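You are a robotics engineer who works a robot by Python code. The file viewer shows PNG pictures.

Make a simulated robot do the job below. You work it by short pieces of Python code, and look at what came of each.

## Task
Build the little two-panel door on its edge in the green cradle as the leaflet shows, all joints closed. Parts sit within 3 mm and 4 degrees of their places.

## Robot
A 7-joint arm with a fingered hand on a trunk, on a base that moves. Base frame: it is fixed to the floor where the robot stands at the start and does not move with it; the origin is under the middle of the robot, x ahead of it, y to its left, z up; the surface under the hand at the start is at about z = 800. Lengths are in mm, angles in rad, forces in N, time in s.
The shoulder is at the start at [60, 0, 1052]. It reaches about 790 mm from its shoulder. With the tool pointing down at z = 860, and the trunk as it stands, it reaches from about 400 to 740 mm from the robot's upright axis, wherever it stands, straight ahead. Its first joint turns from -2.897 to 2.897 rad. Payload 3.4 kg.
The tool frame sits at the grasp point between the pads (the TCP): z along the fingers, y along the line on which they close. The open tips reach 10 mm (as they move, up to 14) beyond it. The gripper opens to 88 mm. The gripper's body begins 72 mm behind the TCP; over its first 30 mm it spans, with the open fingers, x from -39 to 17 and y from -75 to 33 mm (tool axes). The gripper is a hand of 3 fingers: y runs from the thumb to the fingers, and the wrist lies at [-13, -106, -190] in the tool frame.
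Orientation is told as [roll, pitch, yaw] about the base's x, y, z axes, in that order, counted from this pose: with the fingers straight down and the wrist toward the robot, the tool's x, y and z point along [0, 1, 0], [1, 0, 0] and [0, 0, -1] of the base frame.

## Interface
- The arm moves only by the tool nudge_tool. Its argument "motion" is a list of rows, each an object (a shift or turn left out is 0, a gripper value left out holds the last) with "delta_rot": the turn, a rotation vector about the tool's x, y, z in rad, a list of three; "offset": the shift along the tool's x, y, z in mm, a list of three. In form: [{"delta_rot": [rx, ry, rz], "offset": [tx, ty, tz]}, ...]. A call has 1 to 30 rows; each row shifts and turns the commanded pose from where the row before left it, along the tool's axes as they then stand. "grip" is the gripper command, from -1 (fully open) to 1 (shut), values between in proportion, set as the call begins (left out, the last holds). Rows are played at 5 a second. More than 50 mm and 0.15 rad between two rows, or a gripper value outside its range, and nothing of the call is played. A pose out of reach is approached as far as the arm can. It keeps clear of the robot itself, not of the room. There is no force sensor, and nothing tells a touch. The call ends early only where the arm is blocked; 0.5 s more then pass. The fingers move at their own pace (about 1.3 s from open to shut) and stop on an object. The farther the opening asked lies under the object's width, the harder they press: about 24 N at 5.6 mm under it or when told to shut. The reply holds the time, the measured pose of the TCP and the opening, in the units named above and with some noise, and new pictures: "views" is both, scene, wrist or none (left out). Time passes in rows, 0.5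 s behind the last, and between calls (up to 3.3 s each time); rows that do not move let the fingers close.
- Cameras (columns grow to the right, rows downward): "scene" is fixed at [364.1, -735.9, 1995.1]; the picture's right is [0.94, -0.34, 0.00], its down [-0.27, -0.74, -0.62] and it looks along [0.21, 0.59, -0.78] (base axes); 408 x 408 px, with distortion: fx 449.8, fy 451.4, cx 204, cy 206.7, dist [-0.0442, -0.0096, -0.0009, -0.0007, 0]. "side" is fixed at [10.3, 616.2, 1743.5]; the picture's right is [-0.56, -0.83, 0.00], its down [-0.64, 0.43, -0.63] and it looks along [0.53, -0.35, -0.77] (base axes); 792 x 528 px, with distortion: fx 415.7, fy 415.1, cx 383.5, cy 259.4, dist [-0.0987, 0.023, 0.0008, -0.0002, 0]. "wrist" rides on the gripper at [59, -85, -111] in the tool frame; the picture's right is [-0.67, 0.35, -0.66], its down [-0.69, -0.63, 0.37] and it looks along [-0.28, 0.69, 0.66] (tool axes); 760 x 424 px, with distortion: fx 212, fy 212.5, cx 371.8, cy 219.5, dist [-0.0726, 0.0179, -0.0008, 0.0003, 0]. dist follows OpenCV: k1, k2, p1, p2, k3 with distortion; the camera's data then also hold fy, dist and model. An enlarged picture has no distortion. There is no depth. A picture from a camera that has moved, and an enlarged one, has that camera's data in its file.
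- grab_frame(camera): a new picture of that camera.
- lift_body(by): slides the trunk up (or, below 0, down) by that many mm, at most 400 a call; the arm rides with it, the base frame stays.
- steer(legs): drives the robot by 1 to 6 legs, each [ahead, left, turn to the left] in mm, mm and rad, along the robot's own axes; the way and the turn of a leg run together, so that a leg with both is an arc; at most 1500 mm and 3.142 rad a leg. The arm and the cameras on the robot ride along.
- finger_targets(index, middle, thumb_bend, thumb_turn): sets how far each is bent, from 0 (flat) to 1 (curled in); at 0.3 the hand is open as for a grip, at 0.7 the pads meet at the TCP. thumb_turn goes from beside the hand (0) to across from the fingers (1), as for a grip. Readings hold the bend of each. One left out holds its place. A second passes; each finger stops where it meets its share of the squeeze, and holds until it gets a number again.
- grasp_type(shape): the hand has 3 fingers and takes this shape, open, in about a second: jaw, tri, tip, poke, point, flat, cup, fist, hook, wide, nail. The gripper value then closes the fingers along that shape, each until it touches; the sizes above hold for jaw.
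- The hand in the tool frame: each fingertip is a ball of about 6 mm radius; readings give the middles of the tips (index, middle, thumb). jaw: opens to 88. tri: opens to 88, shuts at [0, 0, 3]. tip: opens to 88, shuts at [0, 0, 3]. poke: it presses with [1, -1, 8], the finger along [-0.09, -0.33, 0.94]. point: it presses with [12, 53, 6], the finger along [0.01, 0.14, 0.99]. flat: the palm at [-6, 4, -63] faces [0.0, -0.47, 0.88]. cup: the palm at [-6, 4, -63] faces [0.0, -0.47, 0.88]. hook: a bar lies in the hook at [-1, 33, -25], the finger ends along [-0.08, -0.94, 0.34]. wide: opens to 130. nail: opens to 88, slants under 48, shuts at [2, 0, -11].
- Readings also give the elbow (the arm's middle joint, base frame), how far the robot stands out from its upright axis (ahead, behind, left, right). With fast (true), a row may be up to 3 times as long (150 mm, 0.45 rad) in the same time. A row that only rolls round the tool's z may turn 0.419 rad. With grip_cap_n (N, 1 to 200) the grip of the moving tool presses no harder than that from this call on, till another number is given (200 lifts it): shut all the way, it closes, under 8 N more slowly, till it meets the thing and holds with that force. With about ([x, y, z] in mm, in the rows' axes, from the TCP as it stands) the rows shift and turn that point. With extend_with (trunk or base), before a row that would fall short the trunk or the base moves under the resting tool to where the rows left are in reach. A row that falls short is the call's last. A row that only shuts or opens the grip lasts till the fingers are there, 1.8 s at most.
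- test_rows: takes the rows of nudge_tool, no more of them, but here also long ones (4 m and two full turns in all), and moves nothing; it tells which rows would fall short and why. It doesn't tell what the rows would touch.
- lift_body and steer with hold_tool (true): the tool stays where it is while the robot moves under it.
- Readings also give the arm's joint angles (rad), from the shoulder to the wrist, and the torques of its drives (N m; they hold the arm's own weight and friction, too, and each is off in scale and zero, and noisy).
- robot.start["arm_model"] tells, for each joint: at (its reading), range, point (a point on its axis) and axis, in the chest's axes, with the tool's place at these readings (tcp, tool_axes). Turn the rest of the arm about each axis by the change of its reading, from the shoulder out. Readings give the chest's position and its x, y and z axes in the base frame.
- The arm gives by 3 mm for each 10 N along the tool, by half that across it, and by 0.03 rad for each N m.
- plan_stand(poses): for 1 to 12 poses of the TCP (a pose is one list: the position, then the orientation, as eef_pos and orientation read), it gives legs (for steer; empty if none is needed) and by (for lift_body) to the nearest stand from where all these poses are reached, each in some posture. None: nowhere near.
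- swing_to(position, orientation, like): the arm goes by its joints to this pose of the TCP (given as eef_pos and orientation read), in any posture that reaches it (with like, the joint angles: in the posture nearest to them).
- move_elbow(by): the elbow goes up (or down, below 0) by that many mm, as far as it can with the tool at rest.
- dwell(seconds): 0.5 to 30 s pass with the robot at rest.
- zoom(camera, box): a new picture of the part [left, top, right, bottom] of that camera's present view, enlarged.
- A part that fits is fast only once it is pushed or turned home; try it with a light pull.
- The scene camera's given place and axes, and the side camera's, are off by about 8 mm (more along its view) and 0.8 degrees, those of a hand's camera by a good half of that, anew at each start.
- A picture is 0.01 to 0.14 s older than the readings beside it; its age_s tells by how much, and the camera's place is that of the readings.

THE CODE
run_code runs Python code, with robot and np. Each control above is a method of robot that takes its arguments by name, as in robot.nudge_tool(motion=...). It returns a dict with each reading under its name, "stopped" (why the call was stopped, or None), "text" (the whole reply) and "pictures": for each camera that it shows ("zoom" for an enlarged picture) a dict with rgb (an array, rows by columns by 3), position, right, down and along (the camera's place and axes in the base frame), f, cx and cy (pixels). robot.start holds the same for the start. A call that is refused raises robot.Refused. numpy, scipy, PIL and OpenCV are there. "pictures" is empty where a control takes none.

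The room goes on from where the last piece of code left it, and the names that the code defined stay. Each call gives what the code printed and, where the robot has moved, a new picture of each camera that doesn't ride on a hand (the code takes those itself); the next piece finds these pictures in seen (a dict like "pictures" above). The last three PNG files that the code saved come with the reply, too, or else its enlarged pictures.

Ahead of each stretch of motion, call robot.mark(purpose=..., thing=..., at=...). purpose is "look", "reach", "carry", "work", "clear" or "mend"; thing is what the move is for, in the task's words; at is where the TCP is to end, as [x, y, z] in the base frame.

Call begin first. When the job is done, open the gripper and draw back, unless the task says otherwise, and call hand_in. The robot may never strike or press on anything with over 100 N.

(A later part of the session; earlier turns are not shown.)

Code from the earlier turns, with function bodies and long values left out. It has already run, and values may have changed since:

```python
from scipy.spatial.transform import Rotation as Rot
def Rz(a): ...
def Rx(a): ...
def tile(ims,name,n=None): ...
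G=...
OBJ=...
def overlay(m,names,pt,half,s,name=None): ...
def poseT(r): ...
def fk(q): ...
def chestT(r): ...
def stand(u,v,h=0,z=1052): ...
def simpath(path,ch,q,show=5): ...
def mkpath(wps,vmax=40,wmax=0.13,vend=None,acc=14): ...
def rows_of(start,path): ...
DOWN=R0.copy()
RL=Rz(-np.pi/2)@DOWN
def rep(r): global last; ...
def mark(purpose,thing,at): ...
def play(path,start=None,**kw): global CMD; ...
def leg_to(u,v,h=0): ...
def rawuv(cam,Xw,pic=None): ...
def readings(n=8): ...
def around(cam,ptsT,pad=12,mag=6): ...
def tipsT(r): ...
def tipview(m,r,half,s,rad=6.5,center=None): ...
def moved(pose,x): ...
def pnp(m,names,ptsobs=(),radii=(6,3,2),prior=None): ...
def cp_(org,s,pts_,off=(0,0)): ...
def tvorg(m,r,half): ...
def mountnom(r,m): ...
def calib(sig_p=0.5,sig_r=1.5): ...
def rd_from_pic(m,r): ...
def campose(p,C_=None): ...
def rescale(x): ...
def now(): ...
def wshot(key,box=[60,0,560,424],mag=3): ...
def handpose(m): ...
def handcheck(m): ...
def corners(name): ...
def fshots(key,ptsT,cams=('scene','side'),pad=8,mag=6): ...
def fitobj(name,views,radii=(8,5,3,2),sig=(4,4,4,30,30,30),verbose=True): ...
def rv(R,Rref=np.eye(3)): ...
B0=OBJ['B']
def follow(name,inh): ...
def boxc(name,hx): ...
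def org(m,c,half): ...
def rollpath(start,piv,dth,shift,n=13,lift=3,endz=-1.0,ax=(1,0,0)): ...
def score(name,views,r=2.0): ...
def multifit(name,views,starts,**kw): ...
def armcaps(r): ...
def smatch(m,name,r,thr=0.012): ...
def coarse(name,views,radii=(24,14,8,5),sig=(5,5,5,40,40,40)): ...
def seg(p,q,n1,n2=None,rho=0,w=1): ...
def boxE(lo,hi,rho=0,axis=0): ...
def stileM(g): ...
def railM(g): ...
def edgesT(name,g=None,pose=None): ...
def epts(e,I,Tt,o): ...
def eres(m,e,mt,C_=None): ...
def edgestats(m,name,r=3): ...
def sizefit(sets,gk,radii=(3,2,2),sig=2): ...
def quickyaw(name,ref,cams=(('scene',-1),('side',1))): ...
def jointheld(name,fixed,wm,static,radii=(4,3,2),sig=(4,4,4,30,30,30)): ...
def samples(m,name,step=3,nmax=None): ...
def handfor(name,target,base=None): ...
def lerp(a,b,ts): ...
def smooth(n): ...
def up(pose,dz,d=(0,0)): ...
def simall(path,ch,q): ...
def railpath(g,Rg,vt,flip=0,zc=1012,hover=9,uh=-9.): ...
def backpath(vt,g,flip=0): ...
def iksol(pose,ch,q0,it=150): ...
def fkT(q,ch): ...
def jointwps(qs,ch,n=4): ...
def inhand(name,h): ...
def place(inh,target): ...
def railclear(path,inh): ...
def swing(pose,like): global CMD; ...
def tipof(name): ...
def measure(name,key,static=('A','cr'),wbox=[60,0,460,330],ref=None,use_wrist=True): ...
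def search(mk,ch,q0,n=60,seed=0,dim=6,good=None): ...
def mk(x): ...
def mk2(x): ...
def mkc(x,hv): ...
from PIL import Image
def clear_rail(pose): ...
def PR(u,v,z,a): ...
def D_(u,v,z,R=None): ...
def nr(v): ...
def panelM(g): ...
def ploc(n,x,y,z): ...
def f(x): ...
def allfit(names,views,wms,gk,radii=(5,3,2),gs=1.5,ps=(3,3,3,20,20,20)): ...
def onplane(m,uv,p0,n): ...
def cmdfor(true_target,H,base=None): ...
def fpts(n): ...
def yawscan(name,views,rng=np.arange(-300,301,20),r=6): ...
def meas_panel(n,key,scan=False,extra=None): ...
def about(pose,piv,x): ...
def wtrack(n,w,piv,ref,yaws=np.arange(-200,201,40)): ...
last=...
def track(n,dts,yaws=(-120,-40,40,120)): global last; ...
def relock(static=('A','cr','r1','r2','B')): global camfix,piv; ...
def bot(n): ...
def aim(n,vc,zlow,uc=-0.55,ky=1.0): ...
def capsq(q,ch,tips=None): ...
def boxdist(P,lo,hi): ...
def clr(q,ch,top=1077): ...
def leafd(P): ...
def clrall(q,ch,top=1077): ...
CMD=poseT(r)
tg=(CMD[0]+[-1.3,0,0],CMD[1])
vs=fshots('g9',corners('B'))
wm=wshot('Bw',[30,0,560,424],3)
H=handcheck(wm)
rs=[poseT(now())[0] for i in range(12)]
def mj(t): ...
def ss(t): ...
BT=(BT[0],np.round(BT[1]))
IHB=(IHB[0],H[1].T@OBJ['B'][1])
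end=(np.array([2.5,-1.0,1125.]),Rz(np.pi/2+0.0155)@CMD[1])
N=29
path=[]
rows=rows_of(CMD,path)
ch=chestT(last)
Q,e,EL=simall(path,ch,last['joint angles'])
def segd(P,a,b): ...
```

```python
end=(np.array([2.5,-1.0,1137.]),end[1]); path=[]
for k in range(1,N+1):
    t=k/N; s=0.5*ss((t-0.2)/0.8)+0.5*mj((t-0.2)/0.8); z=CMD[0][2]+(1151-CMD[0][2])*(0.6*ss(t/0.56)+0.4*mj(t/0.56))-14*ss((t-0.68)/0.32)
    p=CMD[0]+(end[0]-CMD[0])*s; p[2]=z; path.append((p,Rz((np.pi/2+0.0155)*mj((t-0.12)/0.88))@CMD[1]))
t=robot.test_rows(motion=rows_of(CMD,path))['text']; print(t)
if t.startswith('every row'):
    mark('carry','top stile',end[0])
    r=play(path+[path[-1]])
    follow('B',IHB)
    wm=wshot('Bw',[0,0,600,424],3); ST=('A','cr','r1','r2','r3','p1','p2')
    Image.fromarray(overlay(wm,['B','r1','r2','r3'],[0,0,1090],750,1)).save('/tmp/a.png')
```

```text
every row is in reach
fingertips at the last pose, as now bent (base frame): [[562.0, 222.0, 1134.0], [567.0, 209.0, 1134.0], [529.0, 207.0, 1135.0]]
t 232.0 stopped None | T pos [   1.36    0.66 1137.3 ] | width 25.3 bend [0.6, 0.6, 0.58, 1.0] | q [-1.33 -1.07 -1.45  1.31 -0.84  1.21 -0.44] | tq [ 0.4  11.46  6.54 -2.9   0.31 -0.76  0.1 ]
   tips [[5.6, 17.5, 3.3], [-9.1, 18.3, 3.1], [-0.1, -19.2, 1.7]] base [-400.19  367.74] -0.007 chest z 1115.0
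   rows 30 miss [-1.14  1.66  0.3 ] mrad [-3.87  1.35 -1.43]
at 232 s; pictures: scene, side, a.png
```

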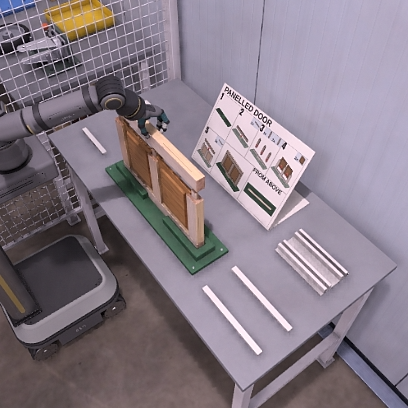

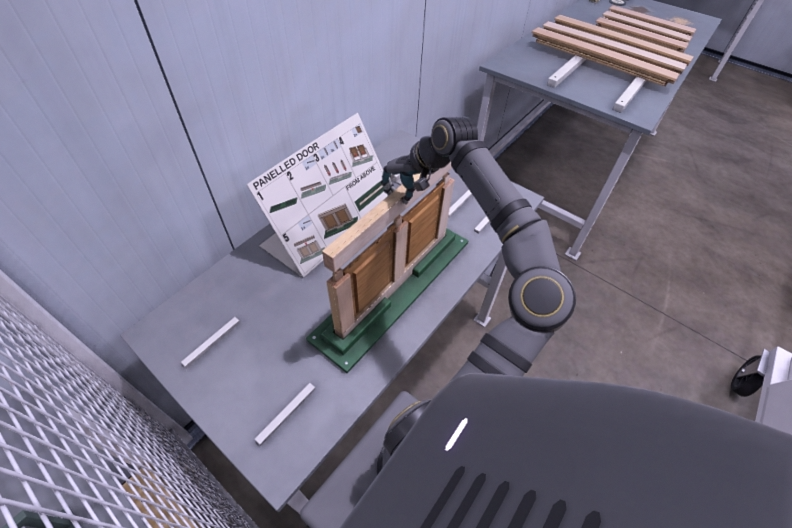

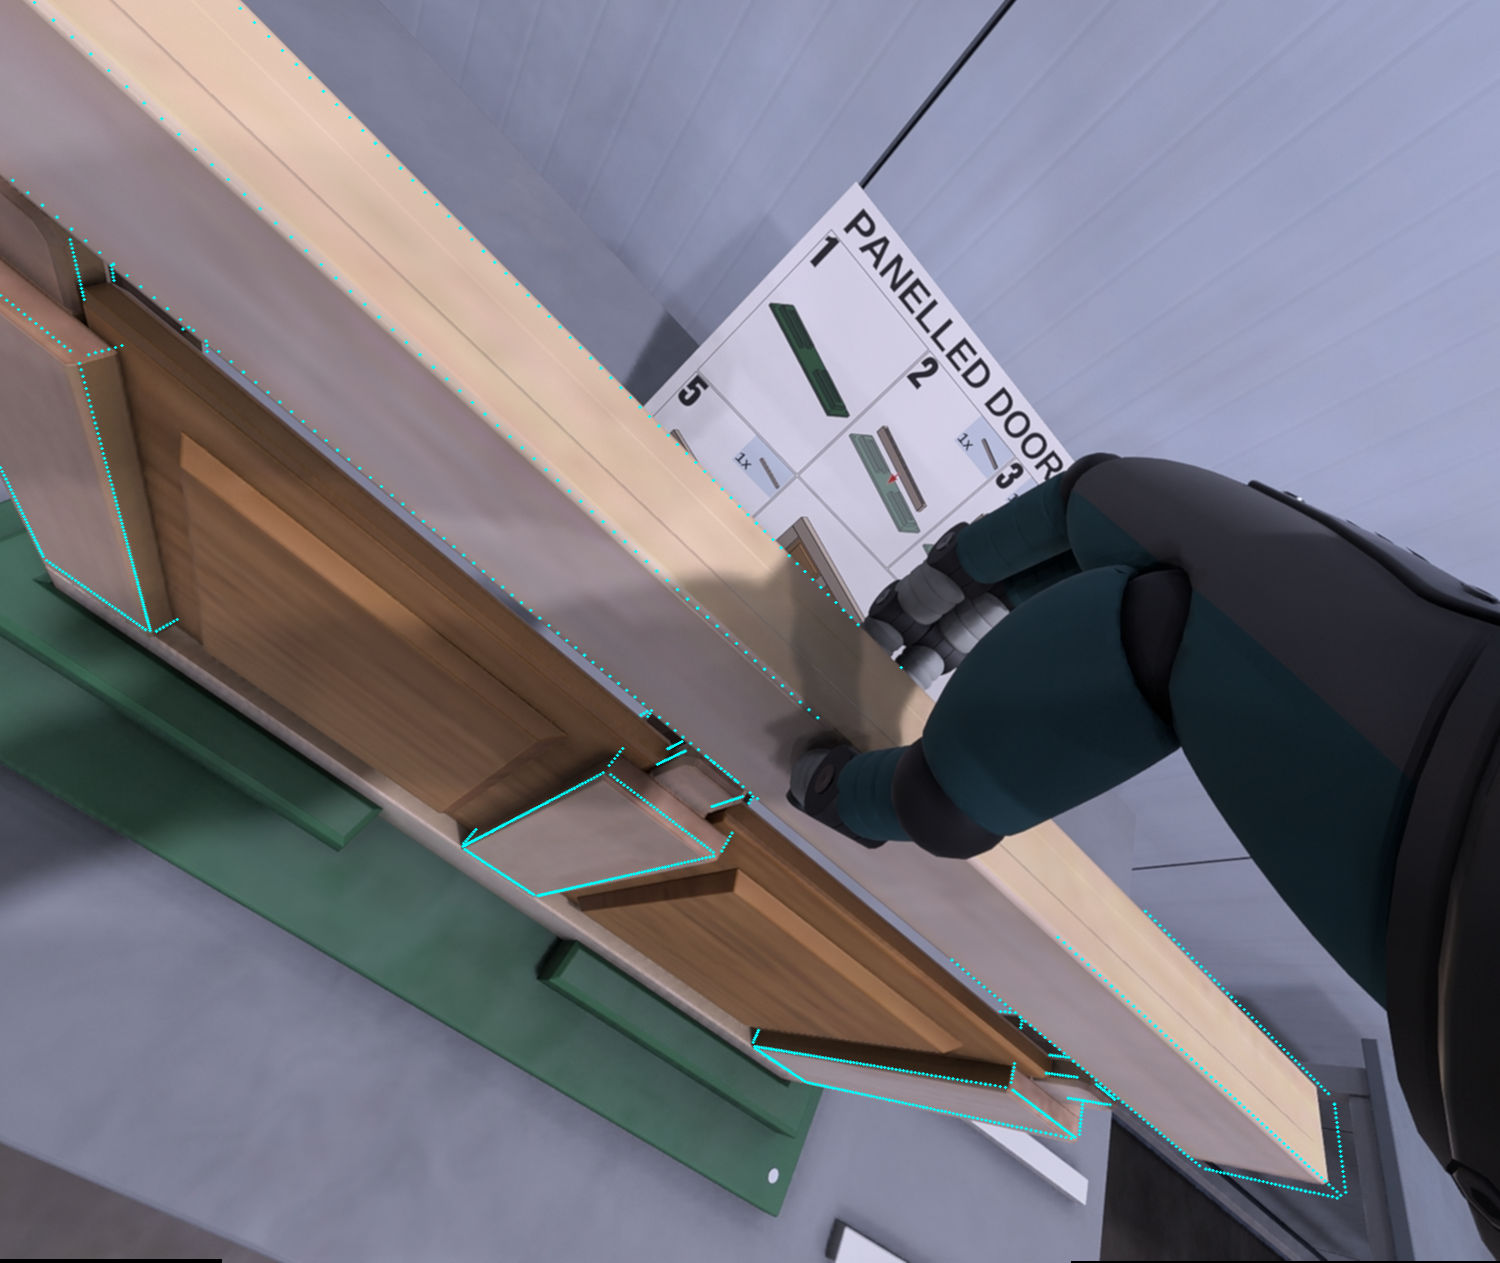

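```python
TIP={}
for n in ['r1','r3','r2']:
    p,R=OBJ[n]; ax=R[:,2]*np.sign(R[2,2]); TIP[n]=p+ax*(G['Lr']/2+G['tl']); print(n,TIP[n])
def measB(show=True):
    global H
    vs=fshots('Bh',np.r_[corners('B')+[12,8,0],corners('B')-[12,8,0],[TIP['r1']-[0,0,40],TIP['r2']-[0,0,40]]])
    coarse('B',vs,radii=(14,8,5),sig=(3,3,3,20,20,20)); fitobj('B',vs,radii=(3,2),sig=(2,2,2,15,15,15)); print('   fixed only',rv(OBJ['B'][1],BT[1]))
    wm=wshot('Bw',[0,0,600,424],3); pnp(wm,list(ST),radii=(8,5,3,2)); jointheld('B',vs,wm,list(ST),radii=(3,2,2),sig=(2,2,2,15,15,15)); H=handpose(wm)
    print('   rot',rv(OBJ['B'][1],BT[1]),'true-cmd',H[0]-CMD[0])
    for n,y in (('r1',197.05),('r3',0),('r2',-197.05)): print('   ',n,ploc('B',0,y,G['W']/2)-TIP[n])
    if show:
        Image.fromarray(overlay(wm,['B','r1','r2','r3'],[0,0,1090],750,0.8)).save('/tmp/a.png')
        tile([overlay(vs[0],['B','r1'],[0,190,1090],130,3),overlay(vs[0],['B','r2'],[0,-190,1090],130,3),overlay(vs[1],['B','r1'],[0,190,1090],130,3),overlay(vs[1],['B','r2'],[0,-190,1090],130,3)],'/tmp/b.png',2)
    return vs,wm
vs,wm=measB(False)
r=rep(robot.dwell(seconds=0.6))
vs,wm=measB()
```

```text
r1 [  -0.31  197.04 1076.95]
r3 [  -0.23   -0.39 1077.17]
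r2 [  -0.4  -197.14 1077.31]
coarse [81, 88] 0.47 [   0.85   -0.51 1122.4 ]
B n [144, 134] med [np.float64(0.22), np.float64(0.32)] sd [0.07 0.19 0.09 1.42 4.19 0.9 ] pos [   0.53   -0.04 1122.77]
   fixed only [17.41 22.84 16.78]
pnp n 1891 med 0.54 sd [0.07 0.13 0.07 0.29 0.2  0.14]
B n [140, 138] 151 [104, 372, 186, 228, 227, 417, 394] med [np.float64(0.28), np.float64(0.3), np.float64(0.34)] sd [0.07 0.11 0.1  0.74 2.86 0.5 ]
   pos [   0.44   -0.41 1122.75]
hand by picture [   1.23    0.32 1137.62] minus reading [1.3  1.07 0.89] [-0.99  0.81 -1.24]
   rot [14.86 33.75 14.53] true-cmd [-1.27  1.32  0.62]
    r1 [-2.82 -0.12 26.34]
    r3 [-0.09  0.31 23.14]
    r2 [ 2.89  0.05 20.03]
t 232.6 stopped None | T pos [   1.36    0.66 1137.3 ] | width 25.3 bend [0.6, 0.6, 0.58, 1.0] | q [-1.33 -1.07 -1.45  1.31 -0.84  1.21 -0.44] | tq [-0.1  10.89  6.45 -3.25  0.31 -0.67  0.06]
   tips [[5.6, 17.5, 3.3], [-9.1, 18.3, 3.1], [-0.1, -19.2, 1.7]] base [-400.19  367.74] -0.007 chest z 1115.0
coarse [81, 88] 0.46 [   0.76   -0.14 1122.31]
B n [142, 132] med [np.float64(0.19), np.float64(0.33)] sd [0.08 0.24 0.1  1.77 4.16 1.13] pos [   0.48    0.19 1122.68]
   fixed only [12.3  22.1  16.86]
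pnp n 1877 med 0.54 sd [0.07 0.13 0.07 0.29 0.2  0.14]
B n [139, 134] 151 [104, 373, 175, 228, 227, 410, 397] med [np.float64(0.27), np.float64(0.3), np.float64(0.39)] sd [0.07 0.11 0.1  0.76 2.86 0.51]
   pos [   0.43   -0.2  1122.66]
hand by picture [   1.2     0.46 1137.56] minus reading [1.25 1.2  0.82] [-1.2   0.52 -1.28]
   rot [ 9.63 32.93 14.57] true-cmd [-1.3   1.46  0.56]
    r1 [-2.84 -0.01 25.21]
    r3 [-0.08  0.4  23.05]
    r2 [ 2.93  0.13 20.96]
at 233 s; pictures: scene, side, a.png, b.png
```

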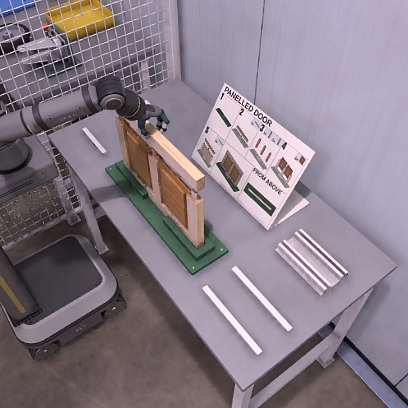

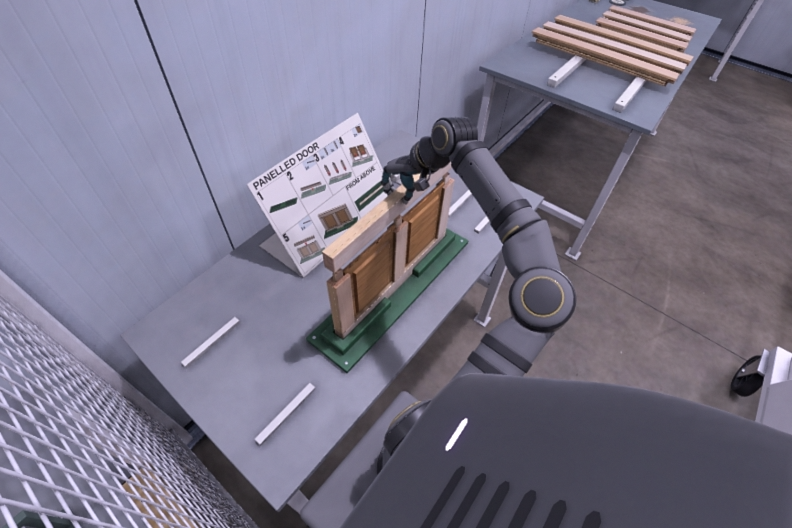

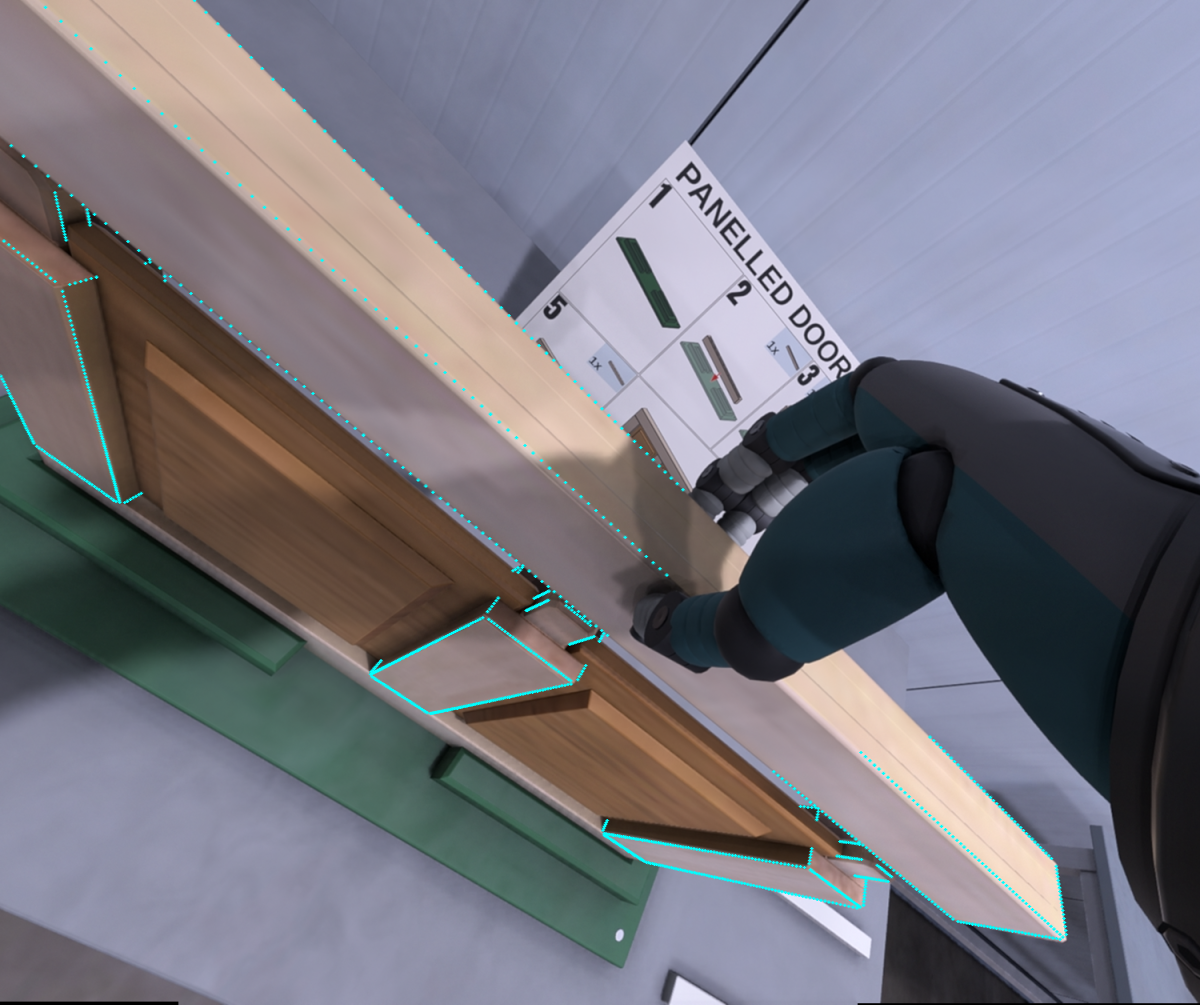

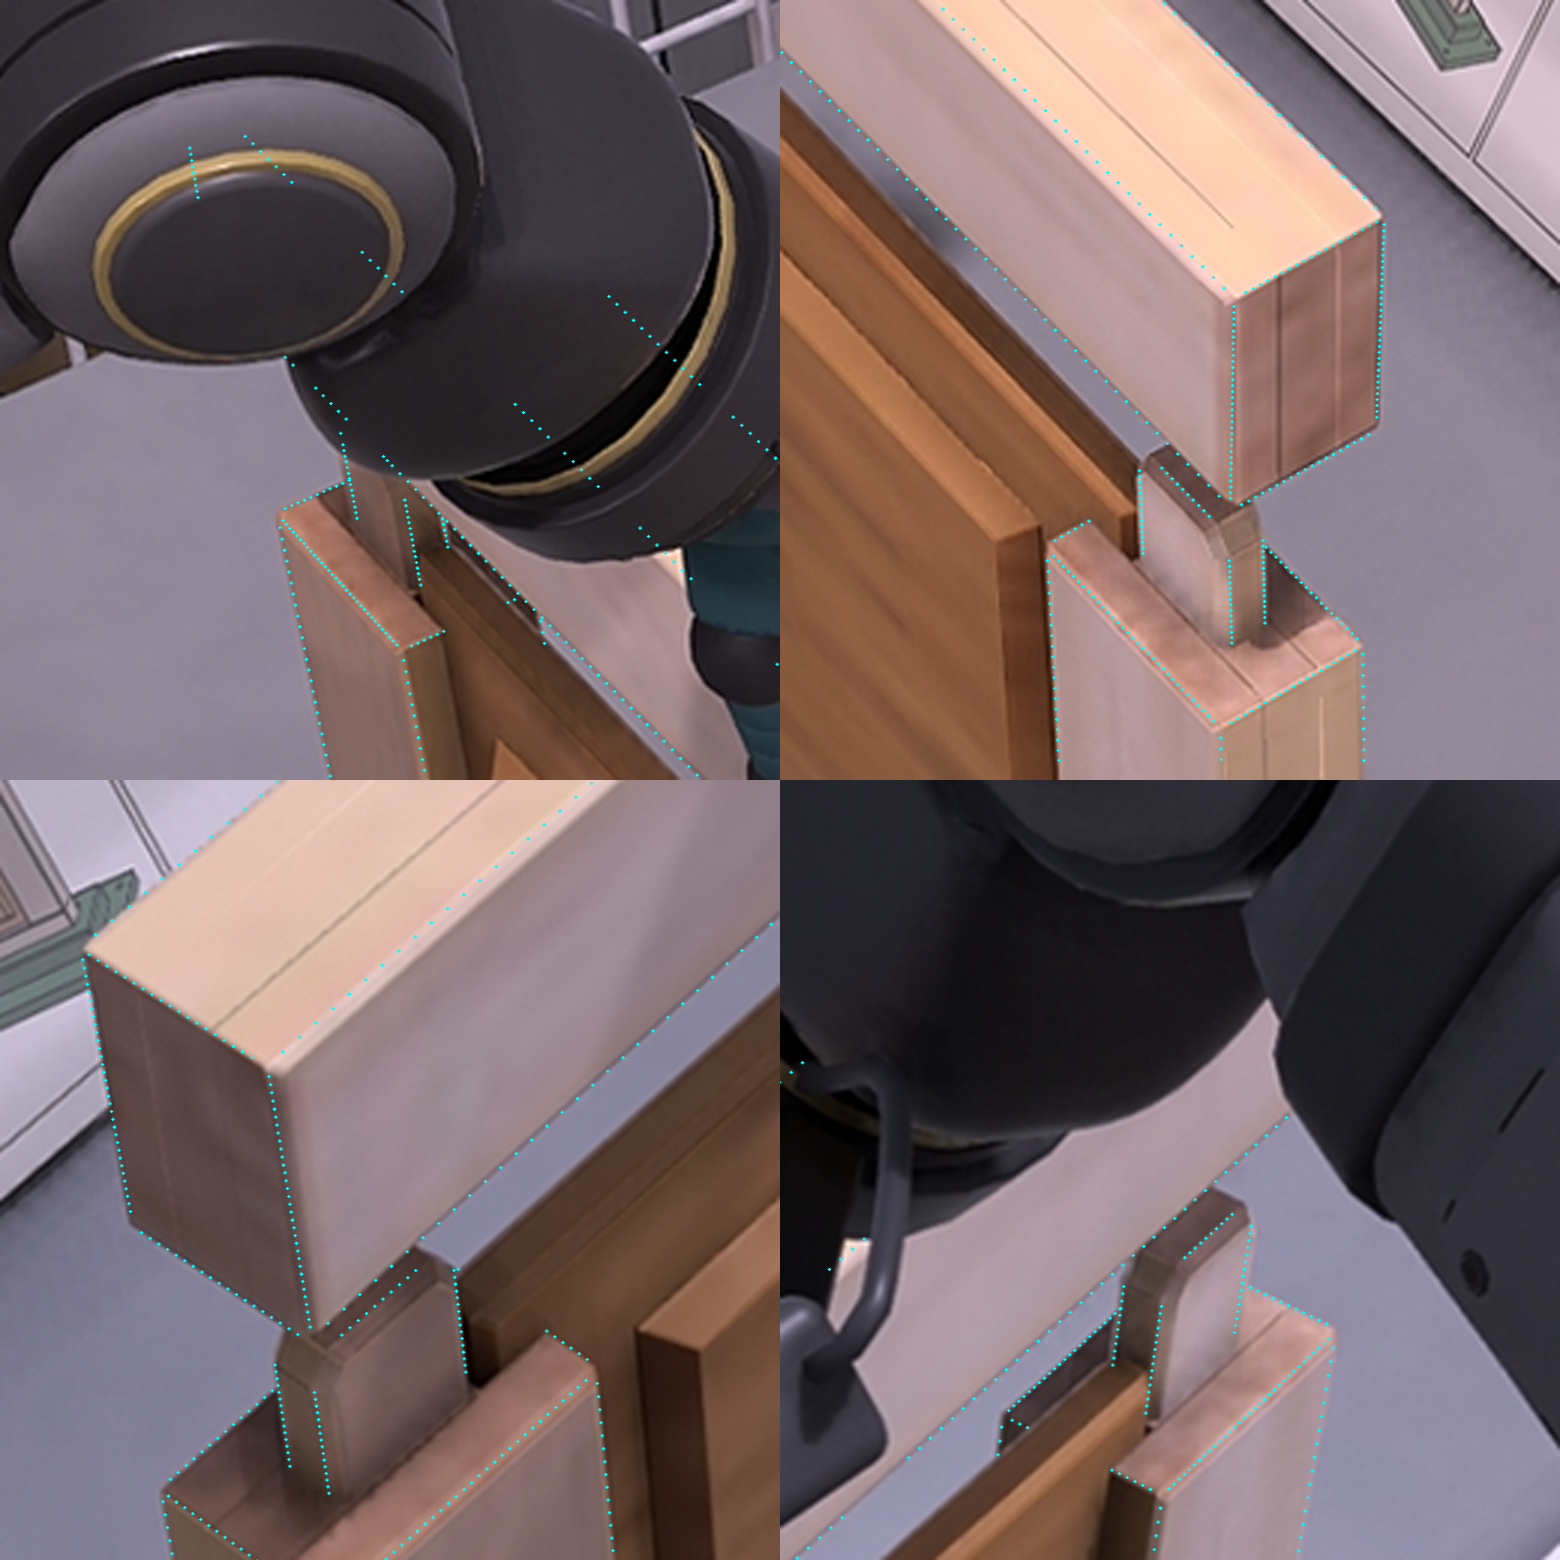

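```python
gc=ploc('B',0,0,G['W']/2); D=Rot.from_rotvec([-0.010,-0.028,-0.015]).as_matrix()
want=np.array([-0.35,-0.15,1081.3]); hp=H[0]
tg=(CMD[0]+(want+D@(hp-gc))-hp,D@CMD[1]); print(tg[0]-CMD[0])
mark('carry','top stile',tg[0])
OBJ['B']=(want+D@(OBJ['B'][0]-gc),D@OBJ['B'][1])
r=play(lerp(CMD,tg,smooth(7))+[tg])
vs,wm=measB()
```

```text
[ -1.07   0.2  -18.9 ]
t 234.4 stopped None | T pos [   1.14    1.35 1119.3 ] | width 24.5 bend [0.59, 0.6, 0.58, 1.0] | q [-1.28 -1.1  -1.46  1.41 -0.86  1.12 -0.43] | tq [ 0.22 10.21  6.79 -2.8   0.29 -0.78  0.07]
   tips [[5.1, 16.6, 3.5], [-9.1, 18.3, 3.1], [1.0, -19.1, 1.7]] base [-400.19  367.74] -0.007 chest z 1115.0
   rows 8 miss [-0.28  2.16  1.2 ] mrad [0.02 2.4  4.44]
coarse [54, 68] 0.13 [   1.89    0.81 1103.36]
B n [139, 124] med [np.float64(0.2), np.float64(0.18)] sd [0.07 0.16 0.11 1.23 3.54 0.77] pos [   1.32    1.42 1103.74]
   fixed only [-12.27   2.62 -28.21]
pnp n 1655 med 0.57 sd [0.07 0.11 0.07 0.27 0.2  0.13]
B n [139, 123] 166 [104, 366, 161, 190, 201, 381, 300] med [np.float64(0.34), np.float64(0.47), np.float64(0.59)] sd [0.07 0.09 0.11 0.51 3.53 0.36]
   pos [   1.34    0.71 1103.75]
hand by picture [   1.61    1.29 1118.94] minus reading [0.17 0.19 0.01] [-1.15  1.73  1.3 ]
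   rot [-18.85   9.32 -30.89] true-cmd [0.19 2.09 0.84]
    r1 [7.51 0.16 0.61]
    r3 [1.36 0.68 4.13]
    r2 [-4.54  0.5   7.73]
at 234 s; pictures: scene, side, a.png, b.png
```

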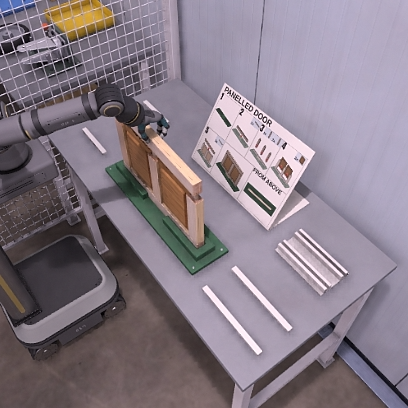

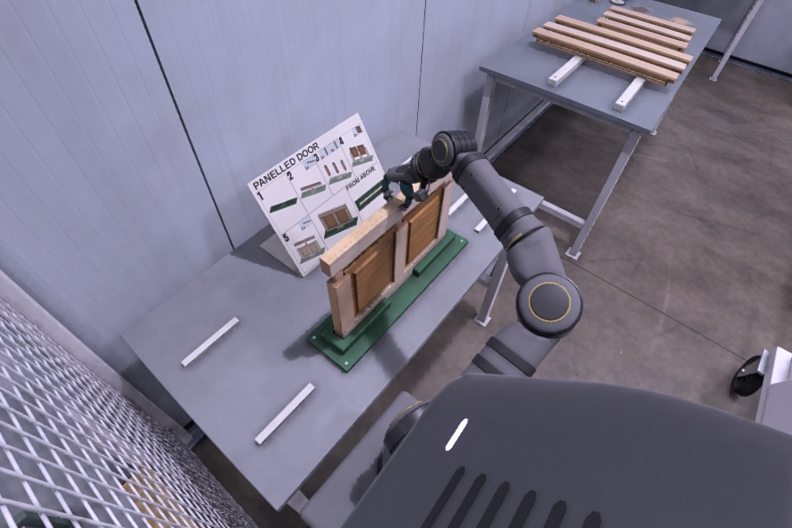

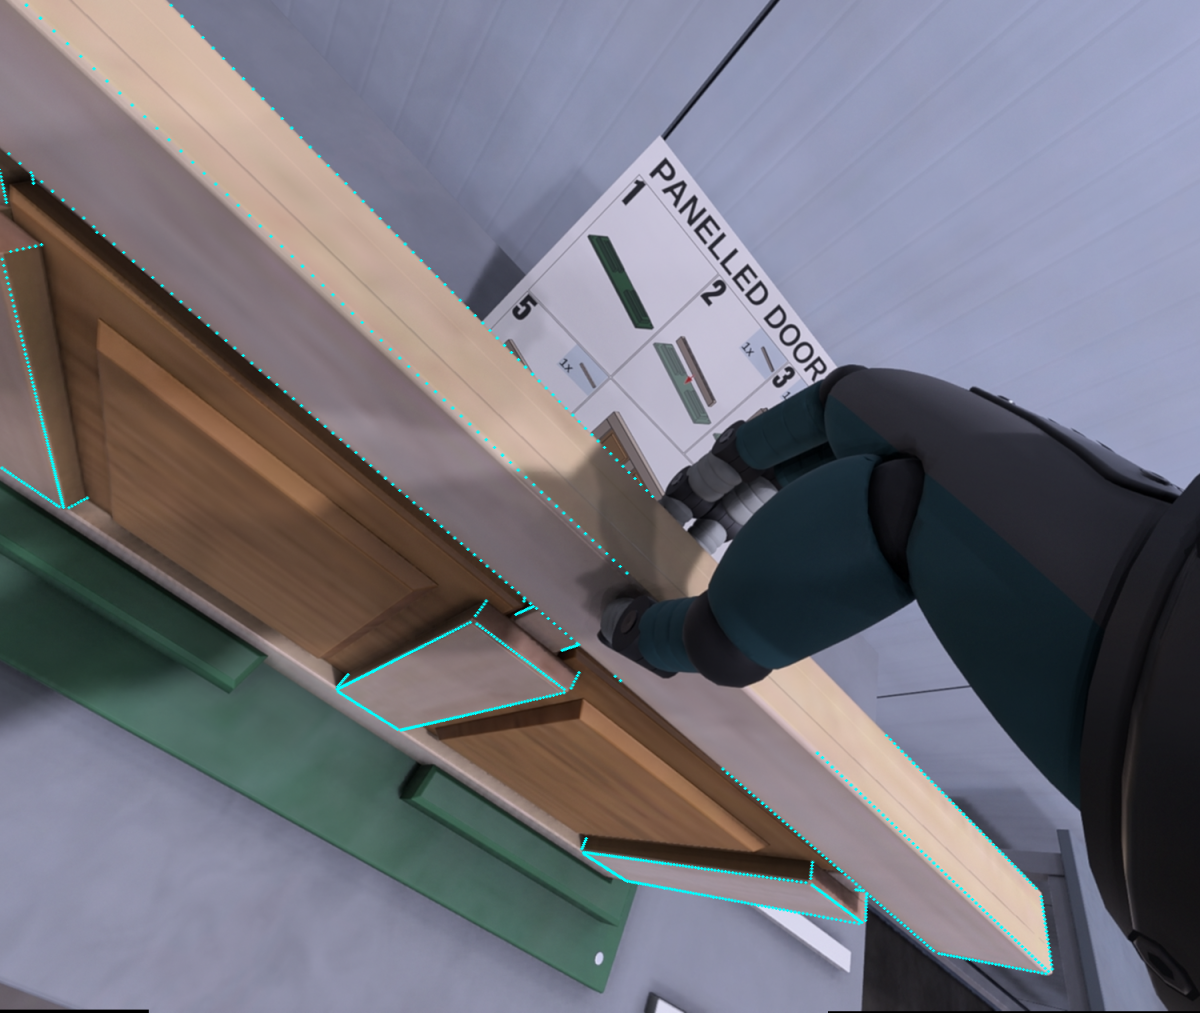

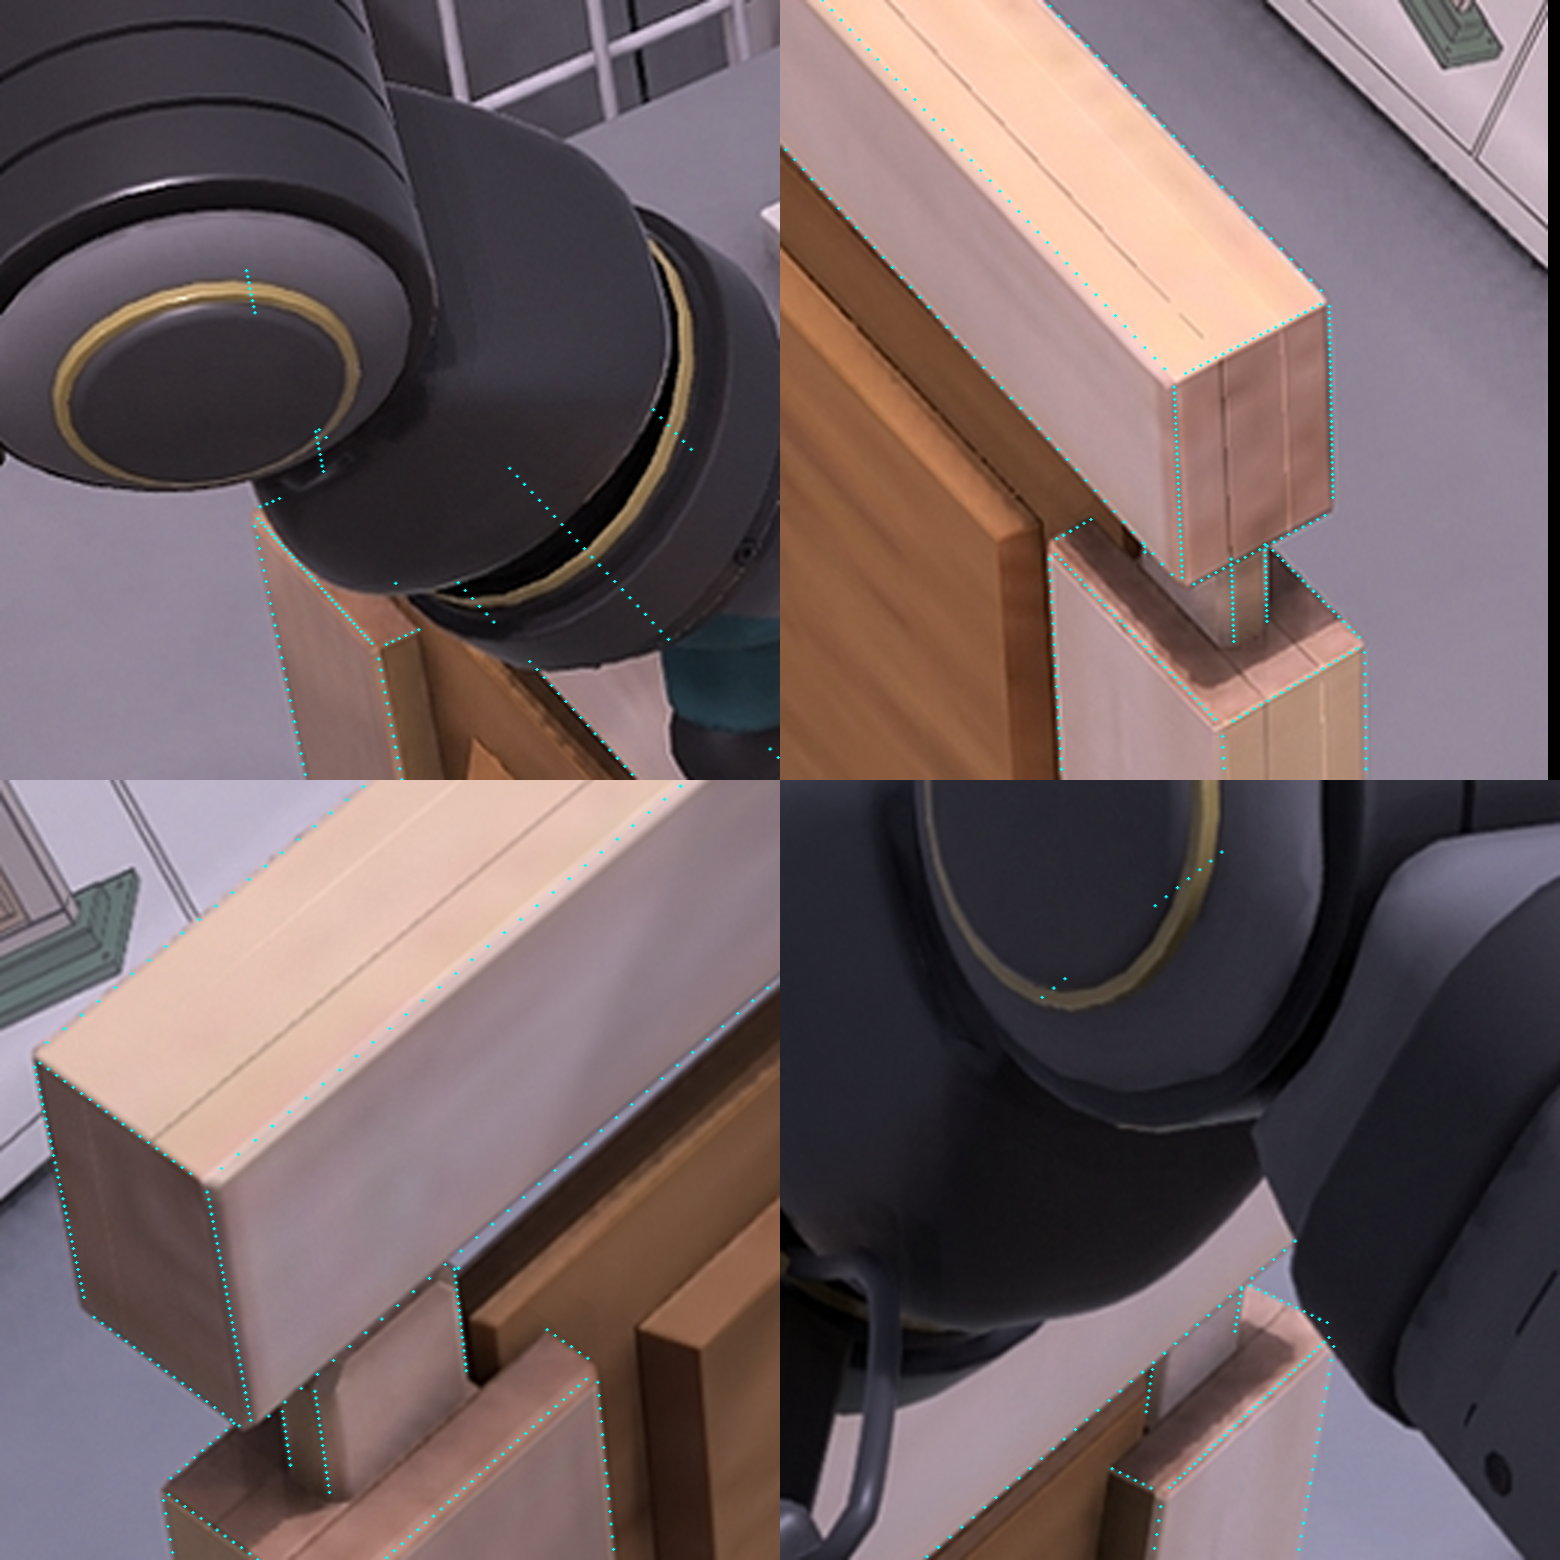

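```python
r=rep(robot.dwell(seconds=0.6))
vs,wm=measB(False)
r=rep(robot.dwell(seconds=0.5))
vs,wm=measB(False)
Image.fromarray(overlay(vs[1],['B','r1'],[0,190,1090],130,3)).save('/tmp/a.png')
```

```text
t 235.0 stopped None | T pos [   1.14    1.35 1119.3 ] | width 24.5 bend [0.6, 0.6, 0.58, 1.0] | q [-1.28 -1.1  -1.46  1.41 -0.86  1.12 -0.43] | tq [-0.17 10.68  6.65 -3.3   0.3  -0.69  0.05]
   tips [[5.2, 16.1, 2.8], [-9.1, 18.3, 3.1], [-0.3, -18.7, 2.1]] base [-400.19  367.74] -0.007 chest z 1115.0
coarse [56, 60] 0.12 [   1.71    0.6  1103.28]
B n [137, 122] med [np.float64(0.19), np.float64(0.16)] sd [0.08 0.26 0.13 1.92 3.43 1.23] pos [   1.09    1.7  1103.66]
   fixed only [13.22 -5.81 -3.43]
pnp n 1618 med 0.53 sd [0.07 0.11 0.07 0.27 0.2  0.13]
B n [135, 123] 143 [104, 368, 148, 194, 201, 356, 332] med [np.float64(0.22), np.float64(0.34), np.float64(1.0)] sd [0.06 0.1  0.11 0.85 3.11 0.39]
   pos [   1.24    0.84 1103.46]
hand by picture [   1.57    1.25 1118.98] minus reading [0.23 0.1  0.05] [-1.19  1.73  1.15]
   rot [ 6.3  -2.22 -7.23] true-cmd [0.15 2.06 0.87]
    r1 [3.03 0.98 5.29]
    r3 [1.52 1.38 3.83]
    r2 [0.27 1.08 2.45]
t 235.5 stopped None | T pos [   1.12    1.26 1119.3 ] | width 24.5 bend [0.6, 0.6, 0.58, 1.0] | q [-1.28 -1.1  -1.46  1.41 -0.86  1.12 -0.43] | tq [-0.06 10.82  6.77 -3.27  0.31 -0.71  0.07]
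   tips [[5.2, 16.1, 2.8], [-9.1, 18.3, 3.1], [-0.3, -18.7, 2.1]] base [-400.19  367.74] -0.007 chest z 1115.0
coarse [56, 61] 0.15 [   1.58    0.8  1103.48]
B n [138, 125] med [np.float64(0.21), np.float64(0.19)] sd [0.08 0.21 0.11 1.58 3.54 0.99] pos [   1.02    1.57 1103.88]
   fixed only [ 6.4  -5.51 -4.93]
pnp n 1642 med 0.53 sd [0.07 0.12 0.07 0.28 0.2  0.14]
B n [136, 123] 145 [104, 366, 156, 195, 202, 356, 340] med [np.float64(0.25), np.float64(0.19), np.float64(0.5)] sd [0.07 0.12 0.11 0.82 3.2  0.53]
   pos [   1.06    1.29 1103.82]
hand by picture [   1.55    1.37 1119.02] minus reading [0.21 0.22 0.11] [-1.86  1.64  1.22]
   rot [ 4.6  -4.05 -6.84] true-cmd [0.12 2.17 0.92]
    r1 [2.81 1.39 5.33]
    r3 [1.38 1.78 4.2 ]
    r2 [0.2  1.49 3.15]
at 236 s; pictures: scene, side, a.png
```

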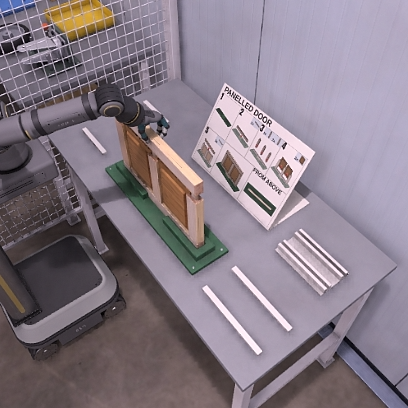

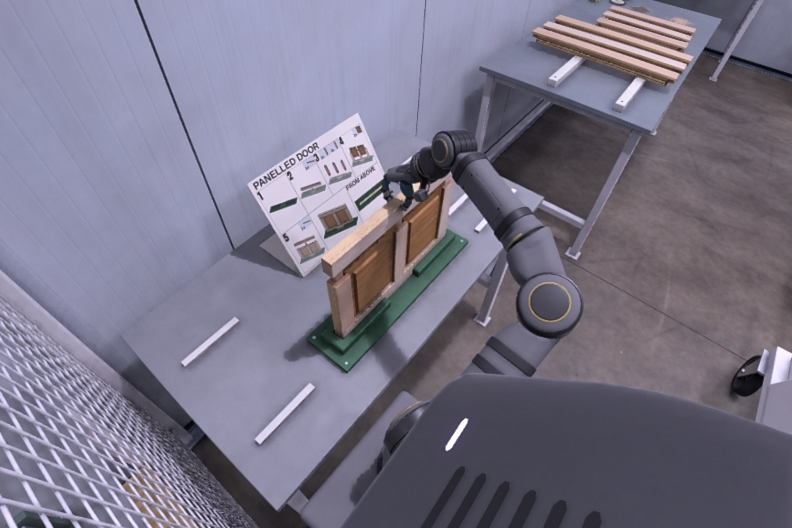

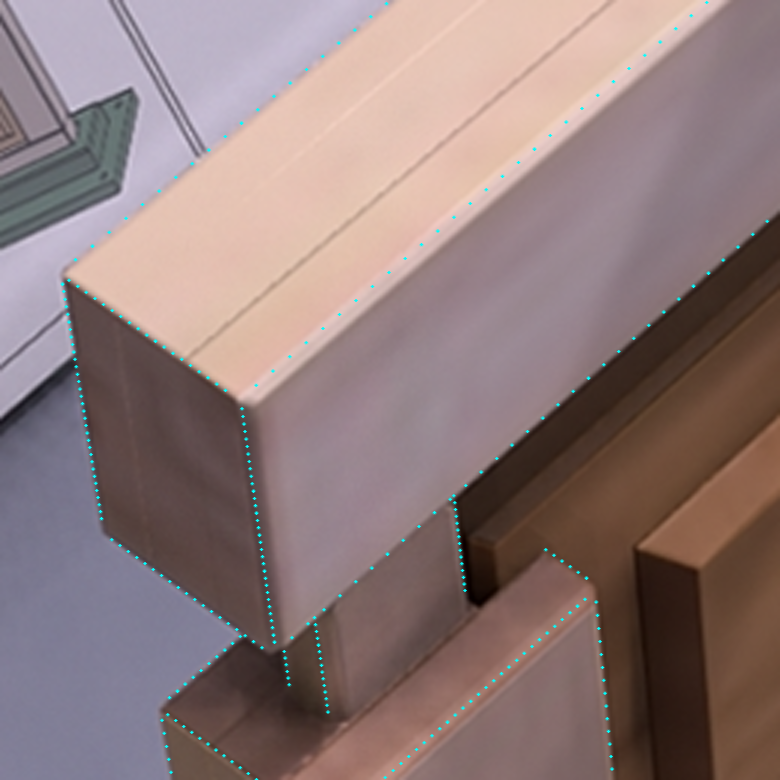

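```python
tg=(CMD[0]+[-1.6,-1.5,-11.5],Rz(0.006)@Rx(-0.003)@CMD[1]); a=up(tg,10.7)
path=lerp(CMD,a,[0.5,1])+lerp(a,tg,[0.2,0.55,1])
mark('carry','top stile',tg[0])
OBJ['B']=(OBJ['B'][0]+tg[0]-CMD[0],Rz(0.006)@OBJ['B'][1])
r=play(path)
vs,wm=measB()
```

```text
t 237.0 stopped None | T pos [  -1.76   -1.01 1106.6 ] | width 24.5 bend [0.6, 0.6, 0.58, 1.0] | q [-1.26 -1.11 -1.47  1.43 -0.87  1.1  -0.44] | tq [ 0.33 10.5   6.53 -2.85  0.23 -0.73  0.09]
   tips [[5.2, 16.1, 2.8], [-9.1, 18.3, 3.1], [-0.3, -18.7, 2.1]] base [-400.19  367.74] -0.007 chest z 1115.0
   rows 5 miss [-1.58  1.29 -0.  ] mrad [ 3.01  2.42 -1.56]
coarse [53, 54] 0.09 [  -1.18   -2.01 1092.42]
B n [133, 129] med [np.float64(0.18), np.float64(0.19)] sd [0.09 0.29 0.14 2.15 3.38 1.33] pos [  -1.68   -1.3  1092.65]
   fixed only [16.35 -6.83 -0.98]
pnp n 1405 med 0.53 sd [0.08 0.12 0.09 0.31 0.24 0.14]
B n [135, 130] 149 [103, 361, 151, 173, 184, 241, 242] med [np.float64(0.23), np.float64(0.21), np.float64(0.4)] sd [0.07 0.11 0.11 0.67 2.8  0.46]
   pos [  -1.63   -1.74 1092.63]
hand by picture [  -1.02   -1.32 1107.49] minus reading [1.67 1.09 0.39] [-1.72  1.45  1.25]
   rot [12.78 -4.34 -2.93] true-cmd [-0.85  0.98  0.89]
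    r1 [-0.65 -1.46 -4.26]
    r3 [-1.3  -1.06 -7.  ]
    r2 [-1.7  -1.34 -9.66]
at 237 s; pictures: scene, side, a.png, b.png
```

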